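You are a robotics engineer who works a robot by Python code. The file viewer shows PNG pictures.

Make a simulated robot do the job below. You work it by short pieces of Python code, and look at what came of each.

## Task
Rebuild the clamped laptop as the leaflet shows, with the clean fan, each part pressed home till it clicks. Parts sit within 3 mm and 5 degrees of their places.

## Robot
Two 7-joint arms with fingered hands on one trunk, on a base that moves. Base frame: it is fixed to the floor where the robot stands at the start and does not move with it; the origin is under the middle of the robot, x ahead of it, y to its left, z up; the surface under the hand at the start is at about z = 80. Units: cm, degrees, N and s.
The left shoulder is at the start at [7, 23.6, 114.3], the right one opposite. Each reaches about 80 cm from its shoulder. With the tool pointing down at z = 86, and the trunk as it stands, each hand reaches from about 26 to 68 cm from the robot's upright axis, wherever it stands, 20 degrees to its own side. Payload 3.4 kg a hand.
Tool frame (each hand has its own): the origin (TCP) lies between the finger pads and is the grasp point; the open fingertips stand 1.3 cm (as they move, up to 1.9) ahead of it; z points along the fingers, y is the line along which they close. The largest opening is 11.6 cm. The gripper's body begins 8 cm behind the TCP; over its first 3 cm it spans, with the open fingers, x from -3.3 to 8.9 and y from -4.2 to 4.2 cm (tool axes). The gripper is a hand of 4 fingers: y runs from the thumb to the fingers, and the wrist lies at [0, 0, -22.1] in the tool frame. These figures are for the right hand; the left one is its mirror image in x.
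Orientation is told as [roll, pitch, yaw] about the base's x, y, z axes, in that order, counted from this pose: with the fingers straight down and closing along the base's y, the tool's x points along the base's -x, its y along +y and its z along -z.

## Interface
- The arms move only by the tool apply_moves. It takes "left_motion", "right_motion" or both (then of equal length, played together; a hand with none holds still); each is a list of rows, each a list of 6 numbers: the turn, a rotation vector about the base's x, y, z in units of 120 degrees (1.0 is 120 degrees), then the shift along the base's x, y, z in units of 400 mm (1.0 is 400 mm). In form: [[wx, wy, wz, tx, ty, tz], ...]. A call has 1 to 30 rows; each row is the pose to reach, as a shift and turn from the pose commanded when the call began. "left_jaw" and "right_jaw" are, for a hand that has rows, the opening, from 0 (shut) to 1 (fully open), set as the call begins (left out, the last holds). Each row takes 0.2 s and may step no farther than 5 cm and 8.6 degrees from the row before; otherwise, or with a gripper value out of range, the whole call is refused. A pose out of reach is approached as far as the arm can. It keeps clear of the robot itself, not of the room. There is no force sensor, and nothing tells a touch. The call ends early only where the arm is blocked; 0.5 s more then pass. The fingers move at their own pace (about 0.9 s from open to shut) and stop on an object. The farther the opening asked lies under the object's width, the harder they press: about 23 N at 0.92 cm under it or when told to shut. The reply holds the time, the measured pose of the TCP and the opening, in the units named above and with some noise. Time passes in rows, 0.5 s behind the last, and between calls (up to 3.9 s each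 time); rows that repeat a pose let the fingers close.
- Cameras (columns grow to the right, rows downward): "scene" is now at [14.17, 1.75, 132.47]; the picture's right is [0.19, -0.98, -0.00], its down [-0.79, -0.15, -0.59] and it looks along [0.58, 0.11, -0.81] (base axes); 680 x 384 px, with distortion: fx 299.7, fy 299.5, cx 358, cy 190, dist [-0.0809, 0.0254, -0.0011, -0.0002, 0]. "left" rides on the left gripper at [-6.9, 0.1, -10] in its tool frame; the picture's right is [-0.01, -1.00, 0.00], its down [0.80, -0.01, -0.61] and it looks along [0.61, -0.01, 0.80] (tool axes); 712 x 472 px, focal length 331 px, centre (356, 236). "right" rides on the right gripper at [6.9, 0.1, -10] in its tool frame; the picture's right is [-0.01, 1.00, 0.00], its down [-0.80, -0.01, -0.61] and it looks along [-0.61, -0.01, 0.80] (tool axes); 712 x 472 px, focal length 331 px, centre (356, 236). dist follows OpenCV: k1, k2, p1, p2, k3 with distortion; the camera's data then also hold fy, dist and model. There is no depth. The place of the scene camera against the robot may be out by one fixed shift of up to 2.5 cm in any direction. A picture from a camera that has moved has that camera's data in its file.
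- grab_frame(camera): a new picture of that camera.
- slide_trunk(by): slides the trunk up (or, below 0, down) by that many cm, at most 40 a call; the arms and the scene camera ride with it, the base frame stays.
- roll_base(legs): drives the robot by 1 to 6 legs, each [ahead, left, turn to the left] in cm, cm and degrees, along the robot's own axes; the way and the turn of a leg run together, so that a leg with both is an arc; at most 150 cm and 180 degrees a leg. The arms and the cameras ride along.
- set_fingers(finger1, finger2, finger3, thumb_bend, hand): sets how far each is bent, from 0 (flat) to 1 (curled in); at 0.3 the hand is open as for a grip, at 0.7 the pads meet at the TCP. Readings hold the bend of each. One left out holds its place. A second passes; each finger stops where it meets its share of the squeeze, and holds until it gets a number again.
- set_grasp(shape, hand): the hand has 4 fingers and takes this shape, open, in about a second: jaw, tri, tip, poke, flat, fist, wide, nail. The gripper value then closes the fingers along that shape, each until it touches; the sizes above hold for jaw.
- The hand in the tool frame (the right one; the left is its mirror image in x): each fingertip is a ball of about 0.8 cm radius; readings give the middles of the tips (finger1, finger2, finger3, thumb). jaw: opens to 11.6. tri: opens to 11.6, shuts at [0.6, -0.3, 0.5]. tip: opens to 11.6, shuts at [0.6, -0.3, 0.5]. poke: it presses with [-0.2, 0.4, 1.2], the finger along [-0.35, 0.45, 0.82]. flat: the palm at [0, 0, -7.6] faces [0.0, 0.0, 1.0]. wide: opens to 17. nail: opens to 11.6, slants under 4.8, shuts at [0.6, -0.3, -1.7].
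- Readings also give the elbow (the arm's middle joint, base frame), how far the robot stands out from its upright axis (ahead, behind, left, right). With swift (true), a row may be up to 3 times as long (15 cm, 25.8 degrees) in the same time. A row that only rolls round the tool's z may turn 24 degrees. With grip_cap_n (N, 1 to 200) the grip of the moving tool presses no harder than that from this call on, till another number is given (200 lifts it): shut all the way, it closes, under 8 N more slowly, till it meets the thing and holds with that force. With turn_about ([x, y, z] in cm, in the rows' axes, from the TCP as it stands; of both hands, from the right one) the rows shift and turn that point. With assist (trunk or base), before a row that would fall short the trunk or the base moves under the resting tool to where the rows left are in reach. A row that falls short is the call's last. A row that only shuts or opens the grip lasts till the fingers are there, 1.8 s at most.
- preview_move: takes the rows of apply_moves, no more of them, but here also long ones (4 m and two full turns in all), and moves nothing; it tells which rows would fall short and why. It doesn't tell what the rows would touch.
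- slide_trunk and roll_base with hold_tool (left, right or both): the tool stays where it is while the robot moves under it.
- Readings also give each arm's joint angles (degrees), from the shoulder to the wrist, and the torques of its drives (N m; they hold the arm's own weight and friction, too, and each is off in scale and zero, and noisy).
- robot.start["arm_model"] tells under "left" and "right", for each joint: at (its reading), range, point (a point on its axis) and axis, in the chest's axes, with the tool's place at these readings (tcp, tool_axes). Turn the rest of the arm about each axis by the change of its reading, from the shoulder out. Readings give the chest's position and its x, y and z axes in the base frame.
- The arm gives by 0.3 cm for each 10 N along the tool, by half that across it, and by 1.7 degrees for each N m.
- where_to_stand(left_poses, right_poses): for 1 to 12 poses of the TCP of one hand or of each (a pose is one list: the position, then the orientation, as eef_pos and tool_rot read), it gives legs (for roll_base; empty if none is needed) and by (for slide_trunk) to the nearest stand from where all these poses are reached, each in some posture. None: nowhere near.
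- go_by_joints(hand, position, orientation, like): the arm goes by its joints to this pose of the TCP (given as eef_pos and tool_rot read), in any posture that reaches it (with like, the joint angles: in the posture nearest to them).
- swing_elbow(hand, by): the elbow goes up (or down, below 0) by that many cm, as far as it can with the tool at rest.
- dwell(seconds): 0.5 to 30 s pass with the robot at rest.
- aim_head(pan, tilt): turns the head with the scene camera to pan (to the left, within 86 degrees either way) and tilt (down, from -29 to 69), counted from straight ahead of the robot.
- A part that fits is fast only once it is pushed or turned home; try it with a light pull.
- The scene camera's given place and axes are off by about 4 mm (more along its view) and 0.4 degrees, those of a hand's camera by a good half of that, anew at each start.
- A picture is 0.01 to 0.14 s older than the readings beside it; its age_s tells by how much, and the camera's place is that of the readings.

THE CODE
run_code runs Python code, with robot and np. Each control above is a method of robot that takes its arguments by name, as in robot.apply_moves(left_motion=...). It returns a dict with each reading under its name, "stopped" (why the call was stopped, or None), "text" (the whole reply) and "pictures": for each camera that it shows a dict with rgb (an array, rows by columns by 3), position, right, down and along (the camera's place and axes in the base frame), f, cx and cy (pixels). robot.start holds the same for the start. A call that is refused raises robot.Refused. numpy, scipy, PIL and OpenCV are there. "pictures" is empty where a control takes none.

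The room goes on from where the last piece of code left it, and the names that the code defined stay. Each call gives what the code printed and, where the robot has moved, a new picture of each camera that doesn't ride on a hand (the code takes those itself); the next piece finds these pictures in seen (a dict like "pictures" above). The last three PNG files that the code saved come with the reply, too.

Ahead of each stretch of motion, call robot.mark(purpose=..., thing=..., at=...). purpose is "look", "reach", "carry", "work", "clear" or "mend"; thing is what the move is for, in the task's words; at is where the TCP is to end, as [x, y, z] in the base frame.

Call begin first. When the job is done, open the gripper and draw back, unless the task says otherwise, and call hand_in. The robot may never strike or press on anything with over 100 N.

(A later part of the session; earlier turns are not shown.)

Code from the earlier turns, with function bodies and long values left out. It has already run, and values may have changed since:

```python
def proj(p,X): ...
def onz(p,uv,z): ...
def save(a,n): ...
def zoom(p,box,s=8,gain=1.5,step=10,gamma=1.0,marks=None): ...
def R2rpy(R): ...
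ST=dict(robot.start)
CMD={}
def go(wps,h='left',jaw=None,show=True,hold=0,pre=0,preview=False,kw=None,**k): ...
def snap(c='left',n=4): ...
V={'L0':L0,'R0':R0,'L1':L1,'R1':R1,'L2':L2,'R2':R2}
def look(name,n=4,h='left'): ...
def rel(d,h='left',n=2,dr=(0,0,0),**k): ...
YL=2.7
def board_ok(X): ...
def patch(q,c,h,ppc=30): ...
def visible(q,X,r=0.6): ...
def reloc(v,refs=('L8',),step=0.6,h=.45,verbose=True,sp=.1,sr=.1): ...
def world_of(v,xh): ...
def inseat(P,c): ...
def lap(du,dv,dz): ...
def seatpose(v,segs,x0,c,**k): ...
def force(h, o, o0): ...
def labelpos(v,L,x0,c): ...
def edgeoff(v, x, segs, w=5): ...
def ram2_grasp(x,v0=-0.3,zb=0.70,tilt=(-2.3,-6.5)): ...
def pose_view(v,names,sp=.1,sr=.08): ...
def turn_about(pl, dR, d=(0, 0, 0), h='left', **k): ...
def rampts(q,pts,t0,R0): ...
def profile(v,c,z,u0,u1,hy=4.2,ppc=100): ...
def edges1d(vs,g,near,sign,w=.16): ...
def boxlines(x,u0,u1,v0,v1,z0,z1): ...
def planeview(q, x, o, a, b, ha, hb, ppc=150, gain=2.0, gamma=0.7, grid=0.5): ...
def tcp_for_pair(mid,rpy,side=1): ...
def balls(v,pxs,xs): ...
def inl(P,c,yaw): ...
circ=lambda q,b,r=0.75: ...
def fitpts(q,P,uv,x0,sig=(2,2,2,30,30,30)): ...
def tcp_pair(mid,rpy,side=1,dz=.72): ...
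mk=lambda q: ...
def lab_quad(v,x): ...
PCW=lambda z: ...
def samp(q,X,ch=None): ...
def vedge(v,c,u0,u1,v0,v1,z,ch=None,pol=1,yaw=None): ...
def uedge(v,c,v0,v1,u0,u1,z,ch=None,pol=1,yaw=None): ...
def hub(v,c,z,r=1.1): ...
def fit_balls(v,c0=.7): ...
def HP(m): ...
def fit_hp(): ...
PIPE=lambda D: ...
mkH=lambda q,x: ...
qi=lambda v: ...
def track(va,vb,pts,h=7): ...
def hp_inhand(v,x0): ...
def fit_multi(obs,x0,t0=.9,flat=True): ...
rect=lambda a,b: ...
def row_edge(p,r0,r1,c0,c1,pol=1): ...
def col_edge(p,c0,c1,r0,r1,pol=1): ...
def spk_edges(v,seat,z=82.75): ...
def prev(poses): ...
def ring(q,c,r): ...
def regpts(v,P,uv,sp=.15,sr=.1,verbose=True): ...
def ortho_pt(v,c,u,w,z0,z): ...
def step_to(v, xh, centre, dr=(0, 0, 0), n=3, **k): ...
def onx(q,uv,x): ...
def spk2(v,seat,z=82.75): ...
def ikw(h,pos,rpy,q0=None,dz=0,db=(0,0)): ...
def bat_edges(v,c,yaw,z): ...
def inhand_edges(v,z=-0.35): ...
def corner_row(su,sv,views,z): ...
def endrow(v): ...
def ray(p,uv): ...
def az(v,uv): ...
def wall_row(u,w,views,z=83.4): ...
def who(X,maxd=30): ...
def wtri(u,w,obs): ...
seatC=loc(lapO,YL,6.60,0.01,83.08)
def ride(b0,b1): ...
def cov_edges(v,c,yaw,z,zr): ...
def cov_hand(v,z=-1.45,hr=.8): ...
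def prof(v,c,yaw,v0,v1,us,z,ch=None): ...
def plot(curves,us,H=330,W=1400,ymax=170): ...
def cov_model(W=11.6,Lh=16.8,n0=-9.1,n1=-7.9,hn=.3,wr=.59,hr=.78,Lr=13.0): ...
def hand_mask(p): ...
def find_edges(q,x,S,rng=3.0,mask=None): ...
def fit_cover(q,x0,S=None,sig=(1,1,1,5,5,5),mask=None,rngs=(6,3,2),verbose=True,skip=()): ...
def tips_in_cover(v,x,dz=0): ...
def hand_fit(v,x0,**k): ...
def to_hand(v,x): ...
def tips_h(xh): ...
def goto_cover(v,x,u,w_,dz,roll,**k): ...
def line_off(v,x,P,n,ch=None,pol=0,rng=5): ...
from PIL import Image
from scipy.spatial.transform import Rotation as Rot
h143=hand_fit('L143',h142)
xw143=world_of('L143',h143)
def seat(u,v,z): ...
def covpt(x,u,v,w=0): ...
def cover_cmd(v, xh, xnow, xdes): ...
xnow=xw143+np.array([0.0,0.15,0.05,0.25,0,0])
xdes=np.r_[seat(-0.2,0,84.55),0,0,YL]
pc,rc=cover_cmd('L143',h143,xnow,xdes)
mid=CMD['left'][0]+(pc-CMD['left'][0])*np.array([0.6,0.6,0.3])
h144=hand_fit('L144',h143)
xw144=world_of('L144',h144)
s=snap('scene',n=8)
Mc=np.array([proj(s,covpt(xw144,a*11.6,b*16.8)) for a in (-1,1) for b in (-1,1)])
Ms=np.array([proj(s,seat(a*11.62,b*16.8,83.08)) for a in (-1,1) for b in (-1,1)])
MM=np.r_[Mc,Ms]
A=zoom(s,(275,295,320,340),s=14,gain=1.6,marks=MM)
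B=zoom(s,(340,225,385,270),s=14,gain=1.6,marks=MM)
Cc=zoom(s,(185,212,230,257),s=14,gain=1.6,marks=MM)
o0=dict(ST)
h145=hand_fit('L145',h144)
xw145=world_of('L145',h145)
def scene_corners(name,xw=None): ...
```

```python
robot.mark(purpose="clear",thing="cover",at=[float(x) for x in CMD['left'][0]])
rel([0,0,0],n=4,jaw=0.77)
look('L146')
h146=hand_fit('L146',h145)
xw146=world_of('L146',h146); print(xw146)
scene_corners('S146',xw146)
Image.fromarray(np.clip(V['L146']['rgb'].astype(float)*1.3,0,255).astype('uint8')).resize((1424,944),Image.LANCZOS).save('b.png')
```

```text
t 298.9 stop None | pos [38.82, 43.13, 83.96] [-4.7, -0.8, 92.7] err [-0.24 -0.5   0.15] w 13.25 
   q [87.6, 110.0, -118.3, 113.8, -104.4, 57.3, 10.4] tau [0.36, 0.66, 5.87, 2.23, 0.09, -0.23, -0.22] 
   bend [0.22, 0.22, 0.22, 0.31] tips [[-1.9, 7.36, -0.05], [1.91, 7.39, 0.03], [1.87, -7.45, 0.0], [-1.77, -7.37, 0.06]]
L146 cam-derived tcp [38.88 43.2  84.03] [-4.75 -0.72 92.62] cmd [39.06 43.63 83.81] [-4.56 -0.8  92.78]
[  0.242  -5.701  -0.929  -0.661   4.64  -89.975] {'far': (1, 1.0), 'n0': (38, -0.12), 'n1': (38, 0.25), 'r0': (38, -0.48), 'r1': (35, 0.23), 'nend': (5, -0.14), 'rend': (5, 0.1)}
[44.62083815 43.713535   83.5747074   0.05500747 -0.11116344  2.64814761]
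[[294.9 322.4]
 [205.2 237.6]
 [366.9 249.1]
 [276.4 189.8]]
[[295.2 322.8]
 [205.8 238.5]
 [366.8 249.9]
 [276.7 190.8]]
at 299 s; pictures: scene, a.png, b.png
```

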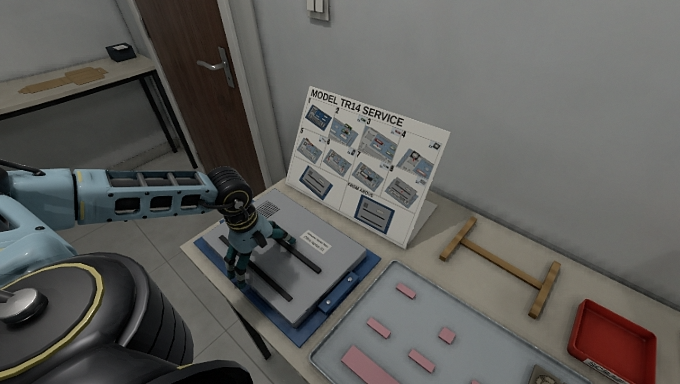

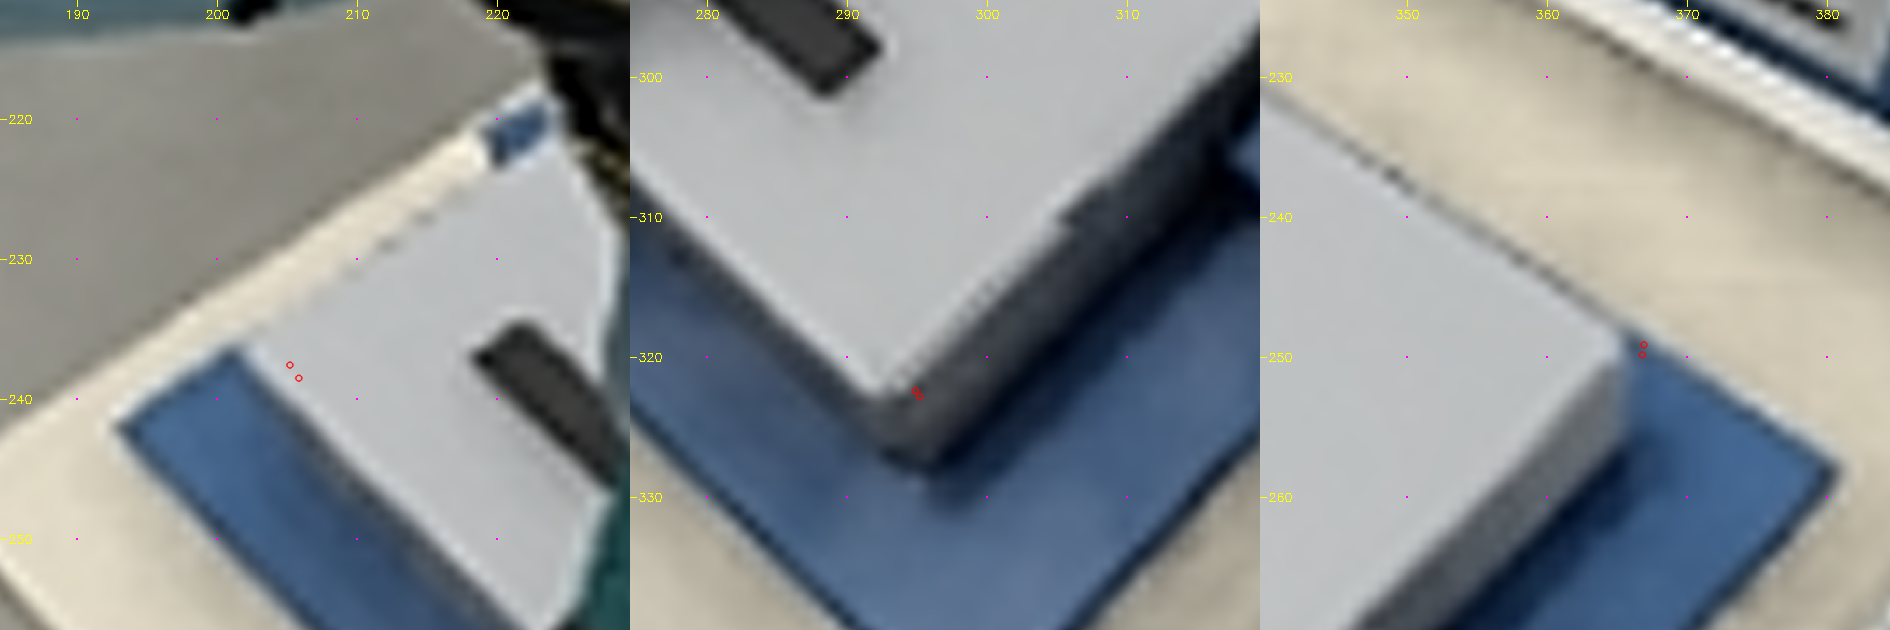

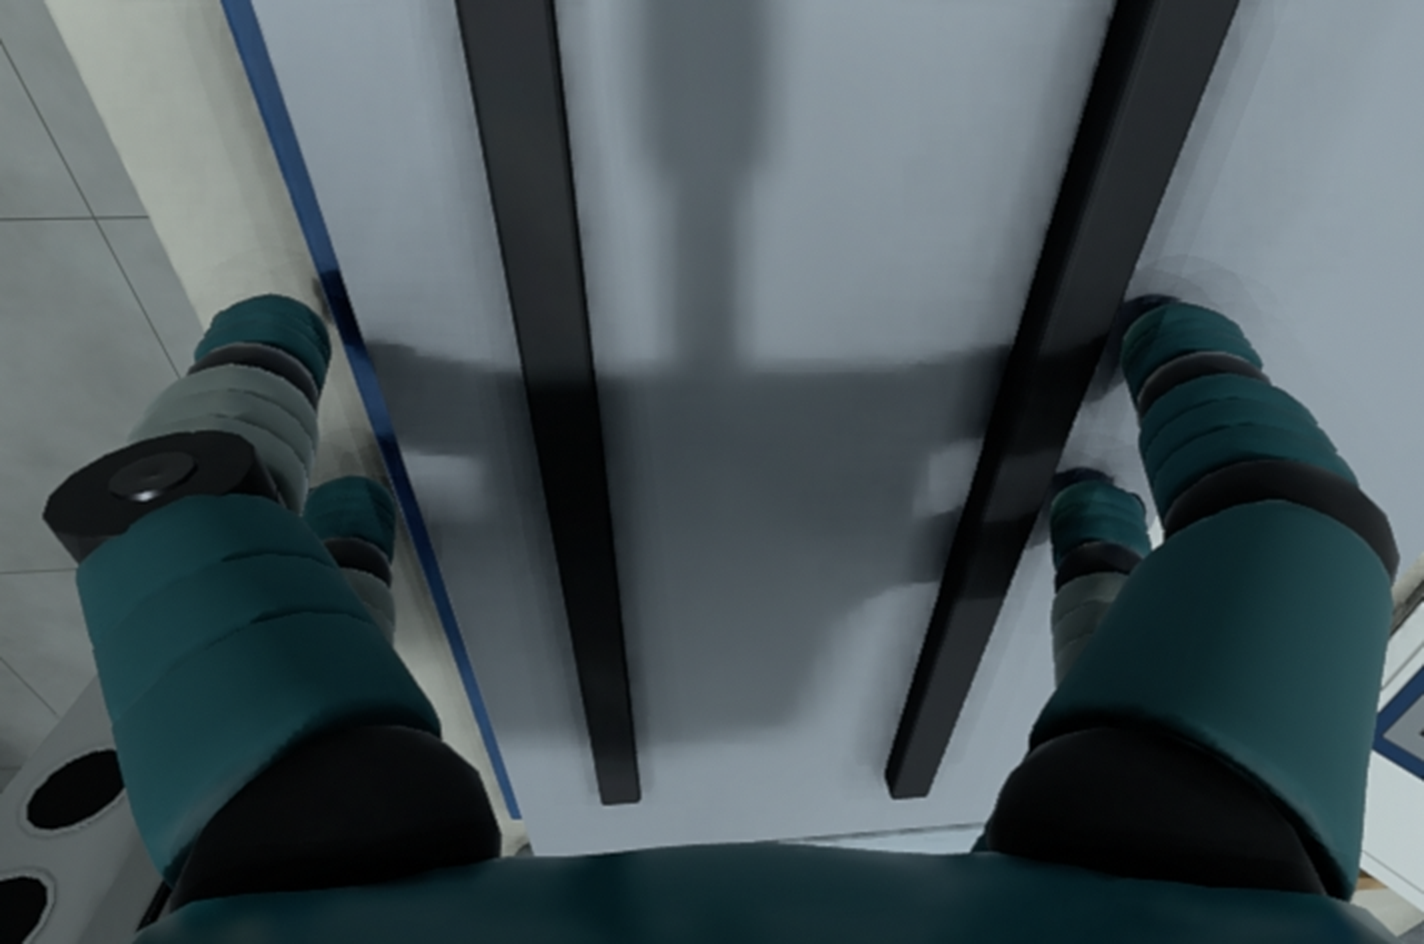

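```python
robot.mark(purpose="clear",thing="cover",at=[39.6,43.7,87.2])
go([([39.1,43.65,85.6],[-4.0,-0.7,92.75]),([39.7,43.7,87.2],[-2.5,-0.5,92.75])],'left',n=4,show=False)
robot.mark(purpose="reach",thing="cover",at=[42.3,44.0,85.9])
go([([41.6,43.9,87.2],[-0.6,-0.4,92.75]),([42.3,44.0,86.7],[0,-0.4,92.75]),([42.3,44.0,85.9],[0,-0.4,92.75])],'left',n=8,jaw=0.0)
look('L147',n=6)
x147=fit_cover(V['L147'],xw146,mask=hand_mask(V['L147'])); print(x147)
scene_corners('S147')
Image.fromarray(np.clip(V['L147']['rgb'].astype(float)*1.3,0,255).astype('uint8')).resize((1424,944),Image.LANCZOS).save('b.png')
```

```text
([391.6846011 , 291.98208772]), array([0.99391387, 0.11016001]), 'r0'), (array([-0.56, -6.  ,  0.  ]), array([392.46136555, 285.50403268]), array([0.99391387, 0.11016001]), 'r0'), (array([-0.56, -5.5 ,  0.  ]), array([393.19997204, 278.79166238]), array([0.99391387, 0.11016001]), 'r0'), (array([-0.56, -5.  ,  0.  ]), array([393.94608954, 271.83772528]), array([0.99391387, 0.11016001]), 'r0'), (array([-0.56, -4.5 ,  0.  ]), array([394.69240435, 264.62820296]), array([0.99391387, 0.11016001]), 'r0'), (array([-0.56, -4.  ,  0.  ]), array([395.53637692, 257.1597123 ]), array([0.99391387, 0.11016001]), 'r0'), (array([-0.56, -3.5 ,  0.  ]), array([396.36744852, 249.40474507]), array([0.99391387, 0.11016001]), 'r0'), (array([-0.56, -3.  ,  0.  ]), array([397.25366414, 241.35441638]), array([0.99391387, 0.11016001]), 'r0'), (array([-0.56, -2.5 ,  0.  ]), array([398.1593566 , 232.98705957]), array([0.99391387, 0.11016001]), 'r0'), (array([-0.56, -2.  ,  0.  ]), array([398.88348688, 224.26126363]), array([0.99391387, 0.11016001]), 'r0'), (array([-0.56, -1.5 ,  0.  ]), array([399.88775418, 215.20751213]), array([0.99391387, 0.11016001]), 'r0'), (array([-0.56, -1.  ,  0.  ]),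 array([400.99249077, 205.7834811 ]), array([0.99391387, 0.11016001]), 'r0'), (array([-0.56, -0.5 ,  0.  ]), array([402.31558017, 195.97792055]), array([0.99391387, 0.11016001]), 'r0'), (array([-0.56,  0.  ,  0.  ]), array([403.31261918, 185.70406455]), array([0.99391387, 0.11016001]), 'r0'), (array([-0.56,  0.5 ,  0.  ]), array([404.46118973, 174.98607237]), array([0.99391387, 0.11016001]), 'r0'), (array([-0.56,  1.  ,  0.  ]), array([406.05913152, 163.82556934]), array([0.99391387, 0.11016001]), 'r0'), (array([-0.56,  1.5 ,  0.  ]), array([407.46074419, 152.11668829]), array([0.99391387, 0.11016001]), 'r0'), (array([-0.56,  2.  ,  0.  ]), array([408.73673797, 139.82970284]), array([0.99391387, 0.11016001]), 'r0'), (array([-0.56,  2.5 ,  0.  ]), array([410.19542425, 126.95756147]), array([0.99391387, 0.11016001]), 'r0'), (array([-0.56,  3.  ,  0.  ]), array([411.70987984, 113.44085735]), array([0.99391387, 0.11016001]), 'r0'), (array([-0.56,  3.5 ,  0.  ]), array([413.28017913,  99.22961608]), array([0.99391387, 0.11016001]), 'r0'), (array([-0.56,  4.  ,  0.  ]), array([414.85427076,  84.26283264]), array([0.99391387, 0.11016001]), 'r0'), (array([-0.56,  4.5 ,  0.  ]), array([416.50438228,  68.48731435]), array([0.99391387, 0.11016001]), 'r0'), (array([-0.56,  5.  ,  0.  ]), array([418.36712754,  51.85021594]), array([0.99391387, 0.11016001]), 'r0'), (array([-0.56,  5.5 ,  0.  ]), array([420.31179361,  34.26130608]), array([0.99391387, 0.11016001]), 'r0'), (array([-0.56,  6.  ,  0.  ]), array([422.31465615,  15.63331566]), array([0.99391387, 0.11016001]), 'r0'), (array([  0.59, -12.5 ,   0.78]), array([403.76901241, 366.71034765]), array([0.98455351, 0.17508395]), 'r1'), (array([  0.59, -12.  ,   0.78]), array([404.53775969, 362.27208125]), array([0.98455351, 0.17508395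]), 'r1'), (array([  0.59, -11.5 ,   0.78]), array([405.39578784, 357.71322093]), array([0.98455351, 0.17508395]), 'r1'), (array([  0.59, -11.  ,   0.78]), array([406.20910524, 353.00374005]), array([0.98455351, 0.17508395]), 'r1'), (array([  0.59, -10.5 ,   0.78]), array([407.08392281, 348.15594617]), array([0.98455351, 0.17508395]), 'r1'), (array([  0.59, -10.  ,   0.78]), array([407.92152646, 343.14529394]), array([0.98455351, 0.17508395]), 'r1'), (array([ 0.59, -9.5 ,  0.78]), array([408.82096982, 337.98196365]), array([0.98455351, 0.17508395]), 'r1'), (array([ 0.59, -9.  ,  0.78]), array([409.78128328, 332.65786911]), array([0.98455351, 0.17508395]), 'r1'), (array([ 0.59, -8.5 ,  0.78]), array([410.78311596, 327.16113682]), array([0.98455351, 0.17508395]), 'r1'), (array([ 0.59, -8.  ,  0.78]), array([411.8558326 , 321.48799472]), array([0.98455351, 0.17508395]), 'r1'), (array([ 0.59, -7.5 ,  0.78]), array([412.95445692, 315.62084132]), array([0.98455351, 0.17508395]), 'r1'), (array([ 0.59, -7.  ,  0.78]), array([414.04767008, 309.54384212]), array([0.98455351, 0.17508395]), 'r1'), (array([ 0.59, -6.5 ,  0.78]), array([415.14643203, 303.24796129]), array([0.98455351, 0.17508395]), 'r1'), (array([ 0.59, -6.  ,  0.78]), array([416.24606784, 296.7205987 ]), array([0.98455351, 0.17508395]), 'r1'), (array([ 0.59, -5.5 ,  0.78]), array([417.45399085, 289.96823174]), array([0.98455351, 0.17508395]), 'r1'), (array([ 0.59, -5.  ,  0.78]), array([418.65560991, 282.95692431]), array([0.98455351, 0.17508395]), 'r1'), (array([ 0.59, -4.5 ,  0.78]), array([419.98513817, 275.69596299]), array([0.98455351, 0.17508395]), 'r1'), (array([ 0.59, -4.  ,  0.78]), array([421.43100137, 268.1675883 ]), array([0.98455351, 0.17508395]), 'r1'), (array([ 0.59, -2.  ,  0.78]), array([427.45300661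, 234.8557234 ]), array([0.98455351, 0.17508395]), 'r1'), (array([ 0.59, -1.5 ,  0.78]), array([429.11805743, 225.64260671]), array([0.98455351, 0.17508395]), 'r1'), (array([ 0.59, -1.  ,  0.78]), array([430.82822373, 216.0244901 ]), array([0.98455351, 0.17508395]), 'r1'), (array([ 0.59, -0.5 ,  0.78]), array([432.46919158, 205.95353886]), array([0.98455351, 0.17508395]), 'r1'), (array([0.59, 2.5 , 0.78]), array([445.12415374, 134.88089307]), array([0.98455351, 0.17508395]), 'r1'), (array([0.59, 3.  , 0.78]), array([447.59256861, 120.85096712]), array([0.98455351, 0.17508395]), 'r1'), (array([0.59, 3.5 , 0.78]), array([450.17087204, 106.05947124]), array([0.98455351, 0.17508395]), 'r1'), (array([0.59, 4.  , 0.78]), array([453.00345246,  90.46707425]), array([0.98455351, 0.17508395]), 'r1'), (array([0.59, 4.5 , 0.78]), array([455.93534465,  73.97379111]), array([0.98455351, 0.17508395]), 'r1'), (array([0.59, 5.  , 0.78]), array([459.03708203,  56.51122828]), array([0.98455351, 0.17508395]), 'r1'), (array([0.59, 5.5 , 0.78]), array([462.35370715,  37.99666258]), array([0.98455351, 0.17508395]), 'r1'), (array([0.59, 6.  , 0.78]), array([465.79049383,  18.3111906 ]), array([0.98455351, 0.17508395]), 'r1'), (array([ -7. , -16.8,   0. ]), array([292.77999575, 388.40167392]), array([ 0.00576851, -0.99998336]), 'right'), (array([ -6.5, -16.8,   0. ]), array([299.6397926 , 388.34185609]), array([ 0.00576851, -0.99998336]), 'right'), (array([ -5. , -16.8,   0. ]), array([320.20769891, 388.23425554]), array([ 0.00576851, -0.99998336]), 'right'), (array([ -3. , -16.8,   0. ]), array([347.60117001, 388.88861975]), array([ 0.00576851, -0.99998336]), 'right'), (array([ -2. , -16.8,   0. ]), array([361.28875004, 388.88835155]), array([ 0.00576851, -0.99998336]), 'right'), (array([ -1. ,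 -16.8,   0. ]), array([374.96883454, 388.91243442]), array([ 0.00576851, -0.99998336]), 'right'), (array([  0. , -16.8,   0. ]), array([388.64076405, 389.07621527]), array([ 0.00576851, -0.99998336]), 'right'), (array([ -8.8, -13. ,   0.3]), array([258.33599747, 363.40148978]), array([ 0.00626577, -0.99998037]), 'nend'), (array([ -8.65, -13.  ,   0.3 ]), array([260.6393023 , 363.40992012]), array([ 0.00626577, -0.99998037]), 'nend'), (array([ -8.5, -13. ,   0.3]), array([262.9424123 , 363.41625492]), array([ 0.00626577, -0.99998037]), 'nend'), (array([ -8.35, -13.  ,   0.3 ]), array([265.24536743, 363.41412221]), array([ 0.00626577, -0.99998037]), 'nend'), (array([ -8.2, -13. ,   0.3]), array([267.54825418, 363.38971892]), array([ 0.00626577, -0.99998037]), 'nend'), (array([ -0.3 , -13.  ,   0.78]), array([389.10641052, 371.30614952]), array([ 0.00613153, -0.9999812 ]), 'rend'), (array([ -0.15, -13.  ,   0.78]), array([391.43885236, 371.32930096]), array([ 0.00613153, -0.9999812 ]), 'rend'), (array([  0.  , -13.  ,   0.78]), array([393.77116871, 371.33804604]), array([ 0.00613153, -0.9999812 ]), 'rend'), (array([  0.15, -13.  ,   0.78]), array([396.10331221, 371.3401132 ]), array([ 0.00613153, -0.9999812 ]), 'rend'), (array([  0.3 , -13.  ,   0.78]), array([398.43520543, 371.34813678]), array([ 0.00613153, -0.9999812 ]), 'rend')])
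[[295.1 322.9]
 [205.8 238.5]
 [366.8 249.9]
 [276.6 190.8]]
at 305 s; pictures: scene, a.png, b.png
```

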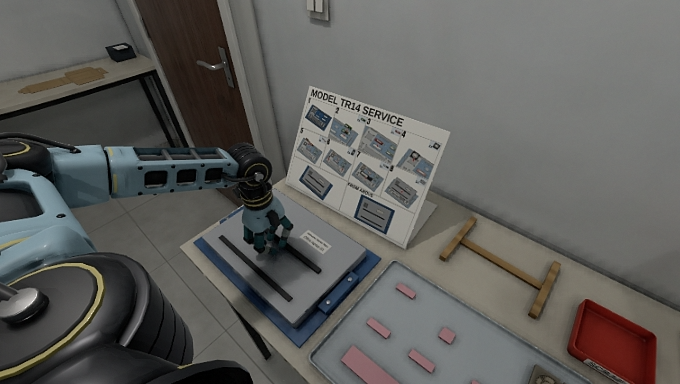

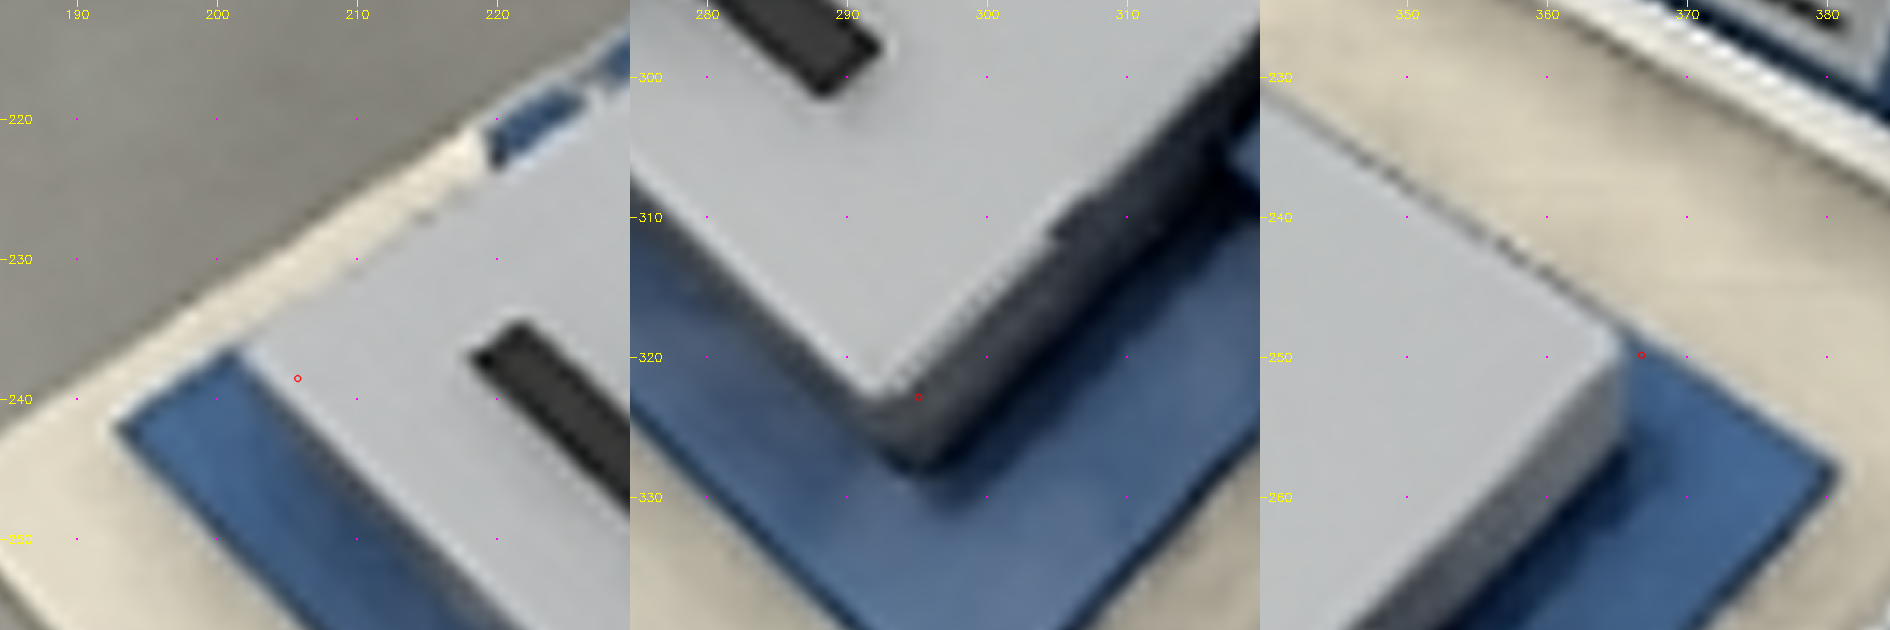

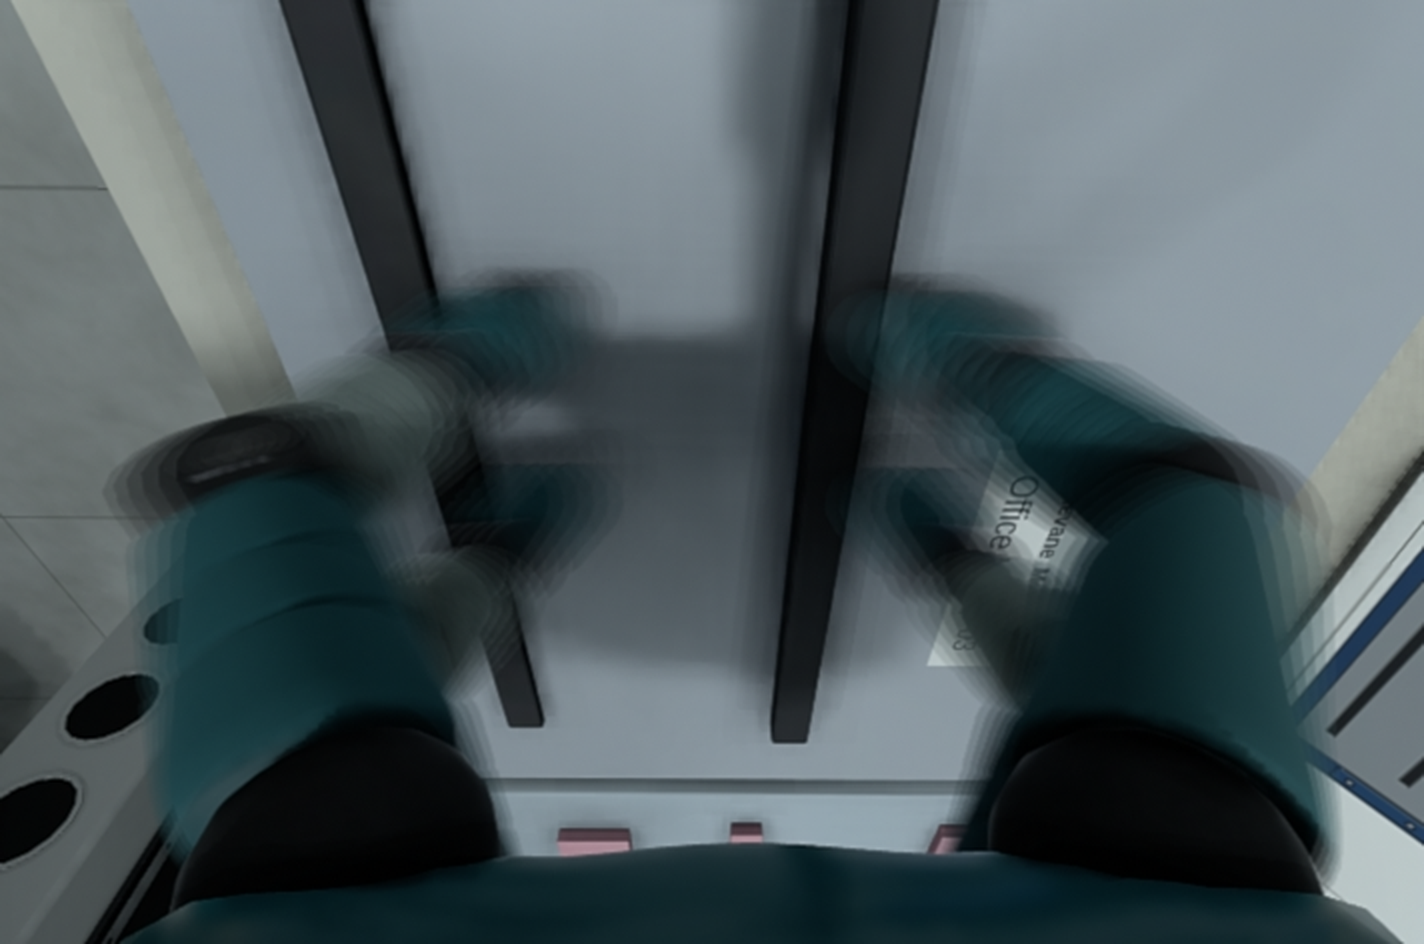

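```python
print(ST['t'],ST['left_width'],ST['left_fingertips'])
look('L148',n=6)
st=V['L148']['st']; print(st['t'],st['left_eef_pos'],st['left_width'],st['left_fingertips'])
x148=fit_cover(V['L148'],xw146,mask=hand_mask(V['L148']))[0]; print(x148)
scene_corners('S148')
Image.fromarray(np.clip(V['L148']['rgb'].astype(float)*1.3,0,255).astype('uint8')).resize((1424,944),Image.LANCZOS).save('b.png')
```

```text
302.4 7.31 [[-1.87, 4.79, 0.53], [1.95, 4.51, 0.56], [1.86, -4.66, 0.54], [-1.96, -4.46, 0.44]]
L148 cam-derived tcp [42.27 43.55 86.06] [ 0.1   0.2  92.83] cmd [42.3 44.  85.9] [ 0.   -0.4  92.75]
302.4 [42.14, 43.56, 86.05] 7.31 [[-1.87, 4.79, 0.53], [1.95, 4.51, 0.56], [1.86, -4.66, 0.54], [-1.96, -4.46, 0.44]]
[44.847 43.701 83.664  0.05   0.036  2.791] {'near': (15, -0.18), 'far': (18, 0.0), 'n0': (14, -0.09), 'n1': (20, 1.13), 'r0': (22, -0.04), 'r1': (24, -0.04), 'right': (7, -0.24), 'rend': (5, 0.3)}
[44.84698281 43.70071386 83.6644158   0.04978378  0.03627416  2.79144572]
[[295.1 322.9]
 [205.8 238.5]
 [366.8 249.9]
 [276.6 190.8]]
at 305 s; pictures: a.png, b.png
```

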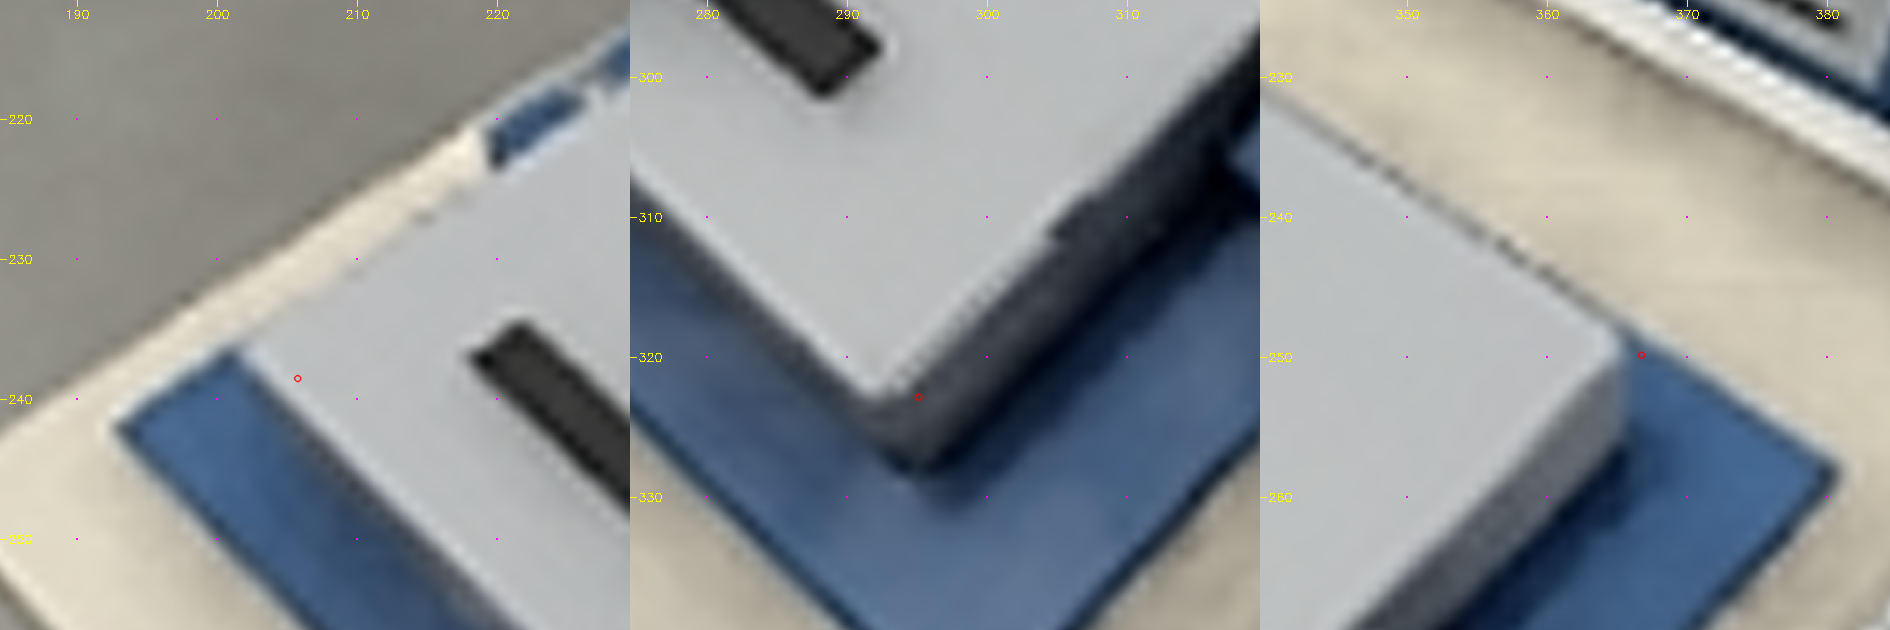

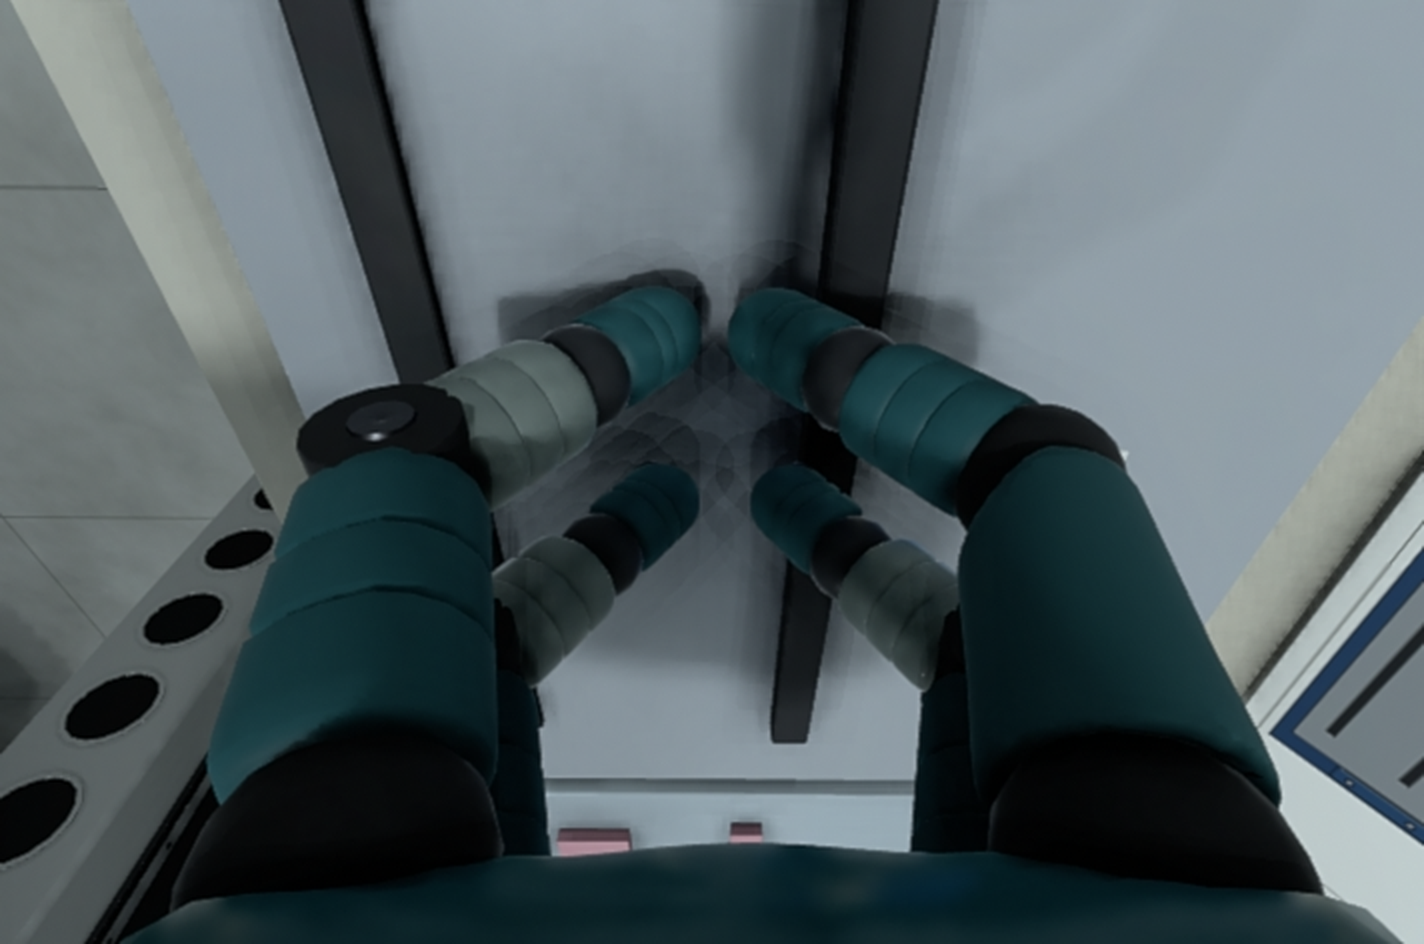

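```python
robot.mark(purpose="work",thing="cover",at=[41.8,44.0,84.0])
o0=dict(ST)
go([([41.85,44.0,85.1],[0,-0.4,92.75]),([41.8,44.0,84.55],[0,-0.4,92.75]),([41.8,44.0,84.0],[0,-0.4,92.75])],'left',n=7,hold=1)
print('force',force('left',ST,o0))
look('L149',n=4)
x149=fit_cover(V['L149'],x148,mask=hand_mask(V['L149']))[0]
scene_corners('S149')
Image.fromarray(np.clip(V['L149']['rgb'].astype(float)*1.3,0,255).astype('uint8')).resize((1424,944),Image.LANCZOS).save('b.png')
```

```text
t 306.6 stop None | pos [41.5, 43.51, 84.79] [-0.2, -0.4, 92.8] err [-0.3  -0.49  0.79] w 0.0 
   q [85.5, 101.2, -113.9, 106.5, -98.1, 62.6, 10.0] tau [-1.7, 1.51, 1.66, 1.75, 0.16, -0.16, -0.16] 
   bend [0.71, 0.72, 0.72, 0.7] tips [[-1.85, 0.47, 0.42], [1.9, 0.43, 0.49], [1.91, -0.47, 0.39], [-1.84, -0.42, 0.41]]
force [ 1.  -0.1 13.1]
L149 cam-derived tcp [41.71 43.53 84.79] [-0.14 -0.52 92.77] cmd [41.8 44.  84. ] [ 0.   -0.4  92.75]
[44.949 43.668 83.559  0.233  0.001  2.72 ] {'near': (17, -0.23), 'far': (15, 0.05), 'n0': (12, -0.0), 'n1': (12, 1.22), 'r0': (20, -0.28), 'r1': (22, 0.07), 'right': (7, -0.34), 'rend': (5, 0.42)}
[[295.1 322.3]
 [206.  238.5]
 [366.5 249.7]
 [276.7 191. ]]
at 307 s; pictures: scene, a.png, b.png
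```

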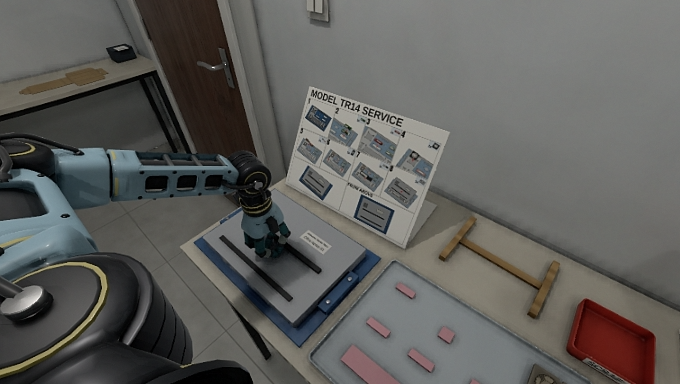

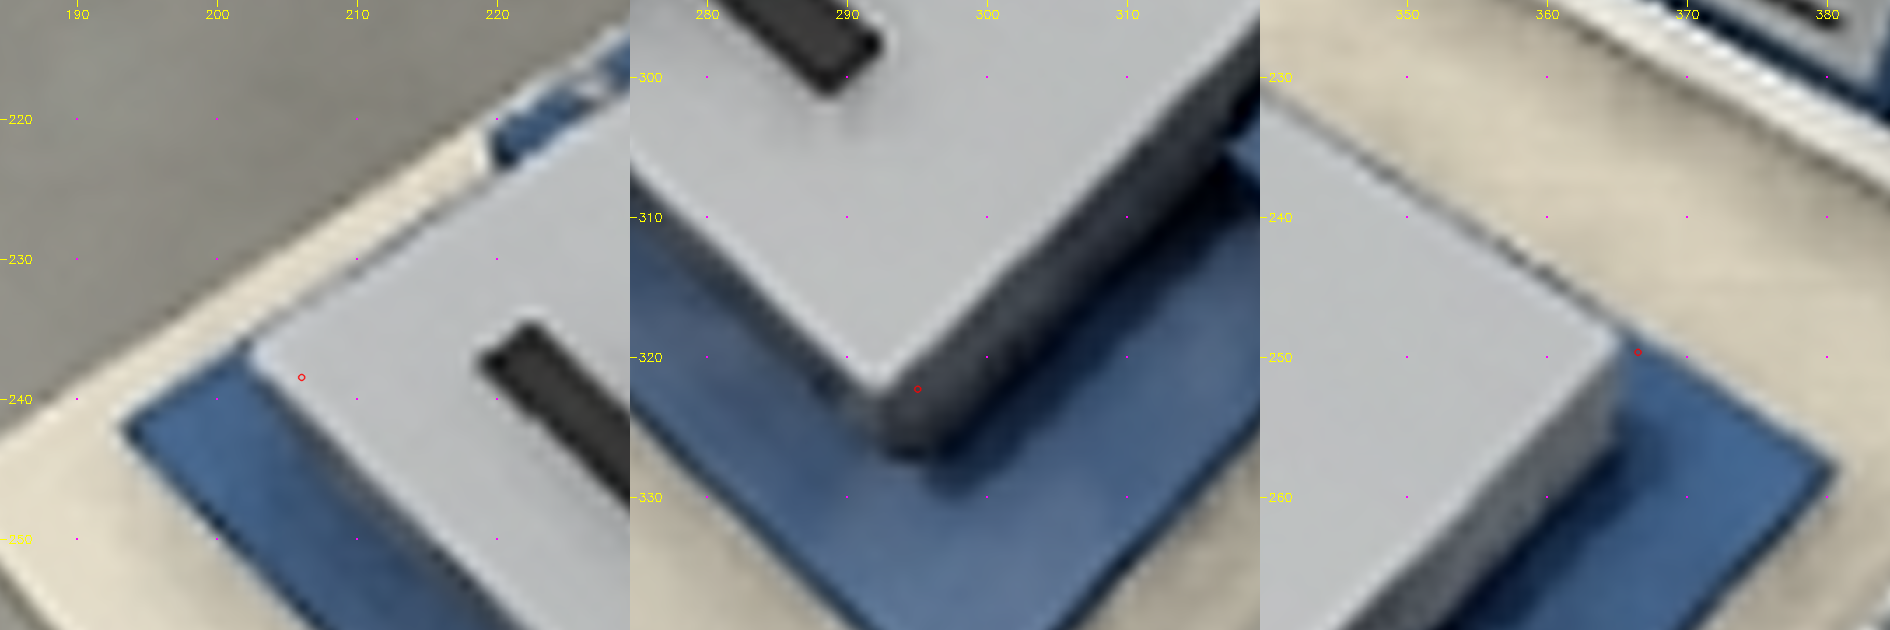

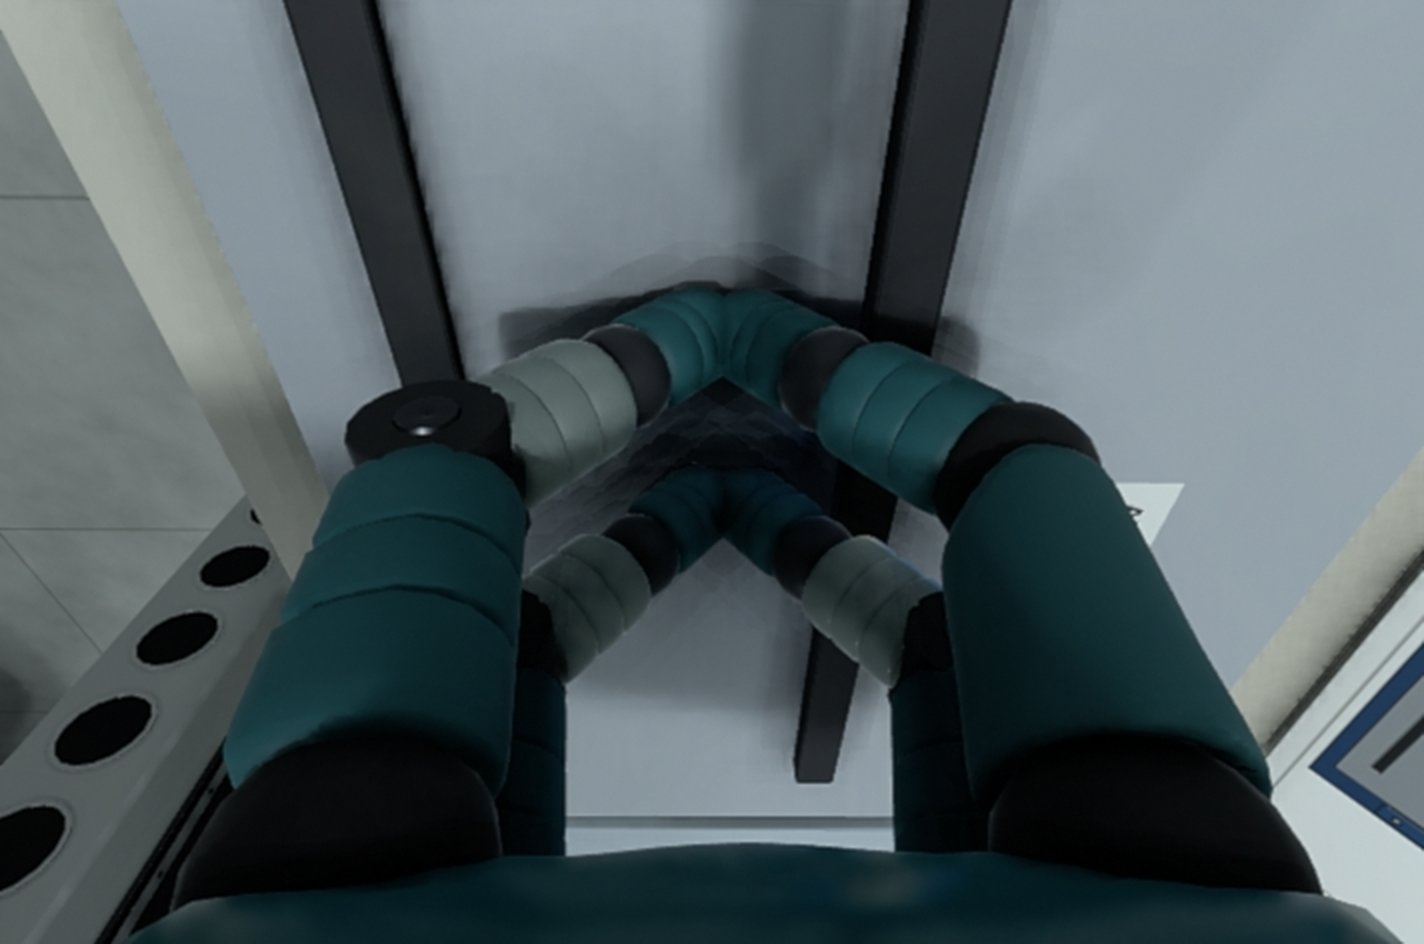

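```python
import cv2
def gray(n): return V[n]['rgb'].astype(np.float32).mean(2)
def pshift(a,b,c,r):
    A=cv2.GaussianBlur(gray(a),(0,0),0.9);B=cv2.GaussianBlur(gray(b),(0,0),0.9)
    from scipy.optimize import least_squares
    from scipy.ndimage import map_coordinates as mc
    yy,xx=np.mgrid[-r:r+1,-r:r+1].astype(float)
    Ta=mc(A,[yy+c[1],xx+c[0]],order=3)
    f=lambda x:(x[2]*mc(B,[yy+c[1]+x[1],xx+c[0]+x[0]],order=3)+x[3]-Ta).ravel()
    return least_squares(f,[0,0,1,0],diff_step=None,x_scale=[1,1,.1,10]).x[:2]
FIX={'blueNL':((194,242),4),'blueNR':((298.5,346),5),'blueFR':((380,258),4),'screw1':((327.5,301.5),4),'screw2':((350,279),4),'leaf':((368,215),12),'leaf2':((316,181),10),'pad':((405,290),9),'pad2':((378,327),9),'tableNL':((181,246),4)}
MOV={'ribNL':((222,240),4),'ribNR':((288,297),5),'ribR':((318,269),5),'label':((322,246),7),'vent':((281,207),4)}
def sink(a,b):
    P=[];D=[]
    for k,(c,r) in FIX.items():
        d=pshift(a,b,c,r);P.append(c);D.append(d)
    P=np.array(P,float);D=np.array(D)
    A=np.c_[np.ones(len(P)),(P-[300,260])/100]
    co=np.linalg.lstsq(A,D,rcond=None)[0]
    print('fixed resid',np.abs(A@co-D).max(0).round(2),'mean',co[0].round(2))
    for k,(c,r) in MOV.items():
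        d=pshift(a,b,c,r)-np.r_[1,(np.array(c)-[300,260])/100]@co
        X=onz(V[a],np.array(c,float),83.6); J=np.array([np.array(proj(V[a],X+e*0.1))-np.array(proj(V[a],X)) for e in np.eye(3)])*10
        print(k,d.round(2),' px per cm of sink',(-J[2]).round(2),' => sink',round(float(d@(-J[2])/(J[2]@J[2])),3))
sink('S146','S148'); sink('S148','S149')
save(np.hstack([zoom(V['S148'],(180,170,390,355),s=4,gain=1.5,step=20),zoom(V['S149'],(180,170,390,355),s=4,gain=1.5,step=20)]),'a.png')
```

```text
fixed resid [0.03 0.03] mean [-0.01  0.02]
ribNL [-0.01  0.08]  px per cm of sink [1.24 2.52]  => sink 0.023
ribNR [-0.02  0.1 ]  px per cm of sink [0.78 2.33]  => sink 0.035
ribR [ 0.01 -0.03]  px per cm of sink [0.41 2.46]  => sink -0.013
label [ 0.02 -0.02]  px per cm of sink [0.34 2.53]  => sink -0.005
vent [-0.01 -7.94]  px per cm of sink [0.63 2.56]  => sink -2.928
fixed resid [0.28 0.38] mean [-0.07 -0.14]
ribNL [0.01 0.06]  px per cm of sink [1.24 2.52]  => sink 0.02
ribNR [0.27 0.06]  px per cm of sink [0.78 2.32]  => sink 0.056
ribR [0.12 0.12]  px per cm of sink [0.41 2.46]  => sink 0.055
label [0.08 0.14]  px per cm of sink [0.35 2.53]  => sink 0.057
vent [0.01 9.13]  px per cm of sink [0.63 2.56]  => sink 3.368
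at 307 s; pictures: a.png
```

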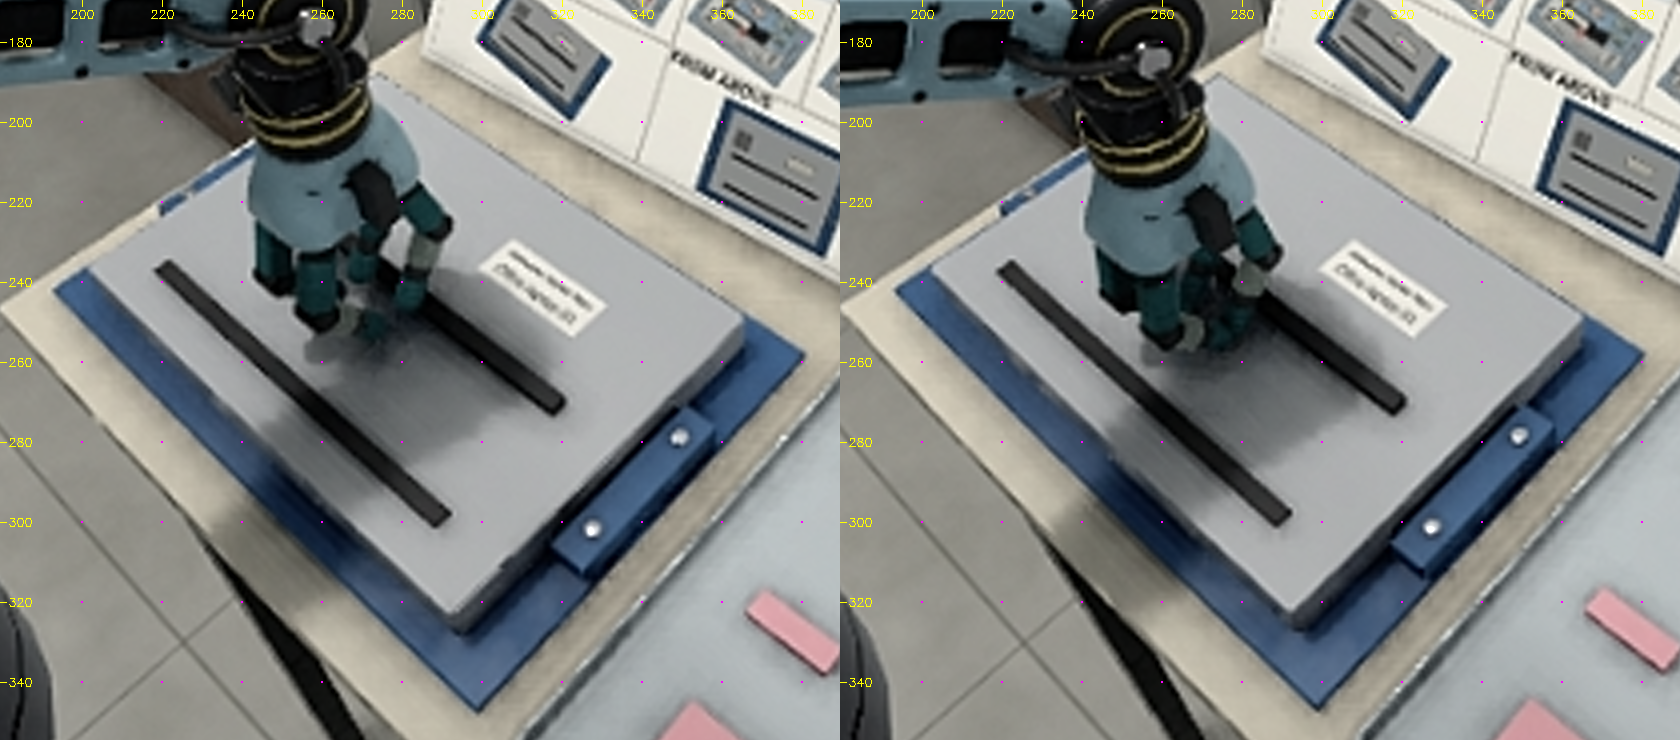

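```python
robot.mark(purpose="work",thing="cover",at=[41.8,44.0,83.05])
go([([41.8,44.0,83.05],[0,-0.4,92.75])],'left',n=5,hold=1)
print('force',force('left',ST,o0))
look('L150',n=4)
x150=fit_cover(V['L150'],x149,mask=hand_mask(V['L150']))[0]
scene_corners('S150')
MOV.pop('vent')
sink('S148','S150')
a=V['L150']['rgb'].astype(float); b=V['L149']['rgb'].astype(float)
Image.fromarray(np.clip(128+3*(a-b),0,255).astype('uint8')).resize((1424,944)).save('b.png')
```

```text
t 307.9 stop None | pos [41.46, 43.49, 84.75] [-0.4, -0.7, 92.7] err [-0.34 -0.51  1.7 ] w 0.0 
   q [85.2, 100.7, -113.9, 105.9, -98.1, 62.0, 10.0] tau [-7.18, -1.59, -5.61, 2.76, 1.34, -0.86, -0.23] 
   bend [0.71, 0.72, 0.71, 0.7] tips [[-1.85, 0.47, 0.42], [1.9, 0.43, 0.49], [1.91, -0.47, 0.39], [-1.84, -0.42, 0.41]]
force [-2.1  4.5 40.5]
L150 cam-derived tcp [41.55 43.45 84.67] [-0.39 -0.7  92.69] cmd [41.8  44.   83.05] [ 0.   -0.4  92.75]
[44.827 43.618 83.474  0.148  0.012  2.644] {'near': (17, -0.25), 'far': (15, -0.03), 'n0': (12, 0.0), 'n1': (12, 1.19), 'r0': (21, -0.28), 'r1': (21, 0.06), 'right': (14, -0.18), 'rend': (5, 0.59)}
[[295.4 321.5]
 [206.7 238.3]
 [366.5 249.4]
 [277.1 191.1]]
fixed resid [0.13 0.28] mean [-0.02 -0.45]
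ribNL [-0.03 -0.32]  px per cm of sink [1.24 2.52]  => sink -0.106
ribNR [ 0.4  -0.14]  px per cm of sink [0.78 2.32]  => sink -0.001
ribR [0.17 0.13]  px per cm of sink [0.41 2.46]  => sink 0.064
label [0.07 0.01]  px per cm of sink [0.35 2.53]  => sink 0.009
at 308 s; pictures: scene, a.png, b.png
```

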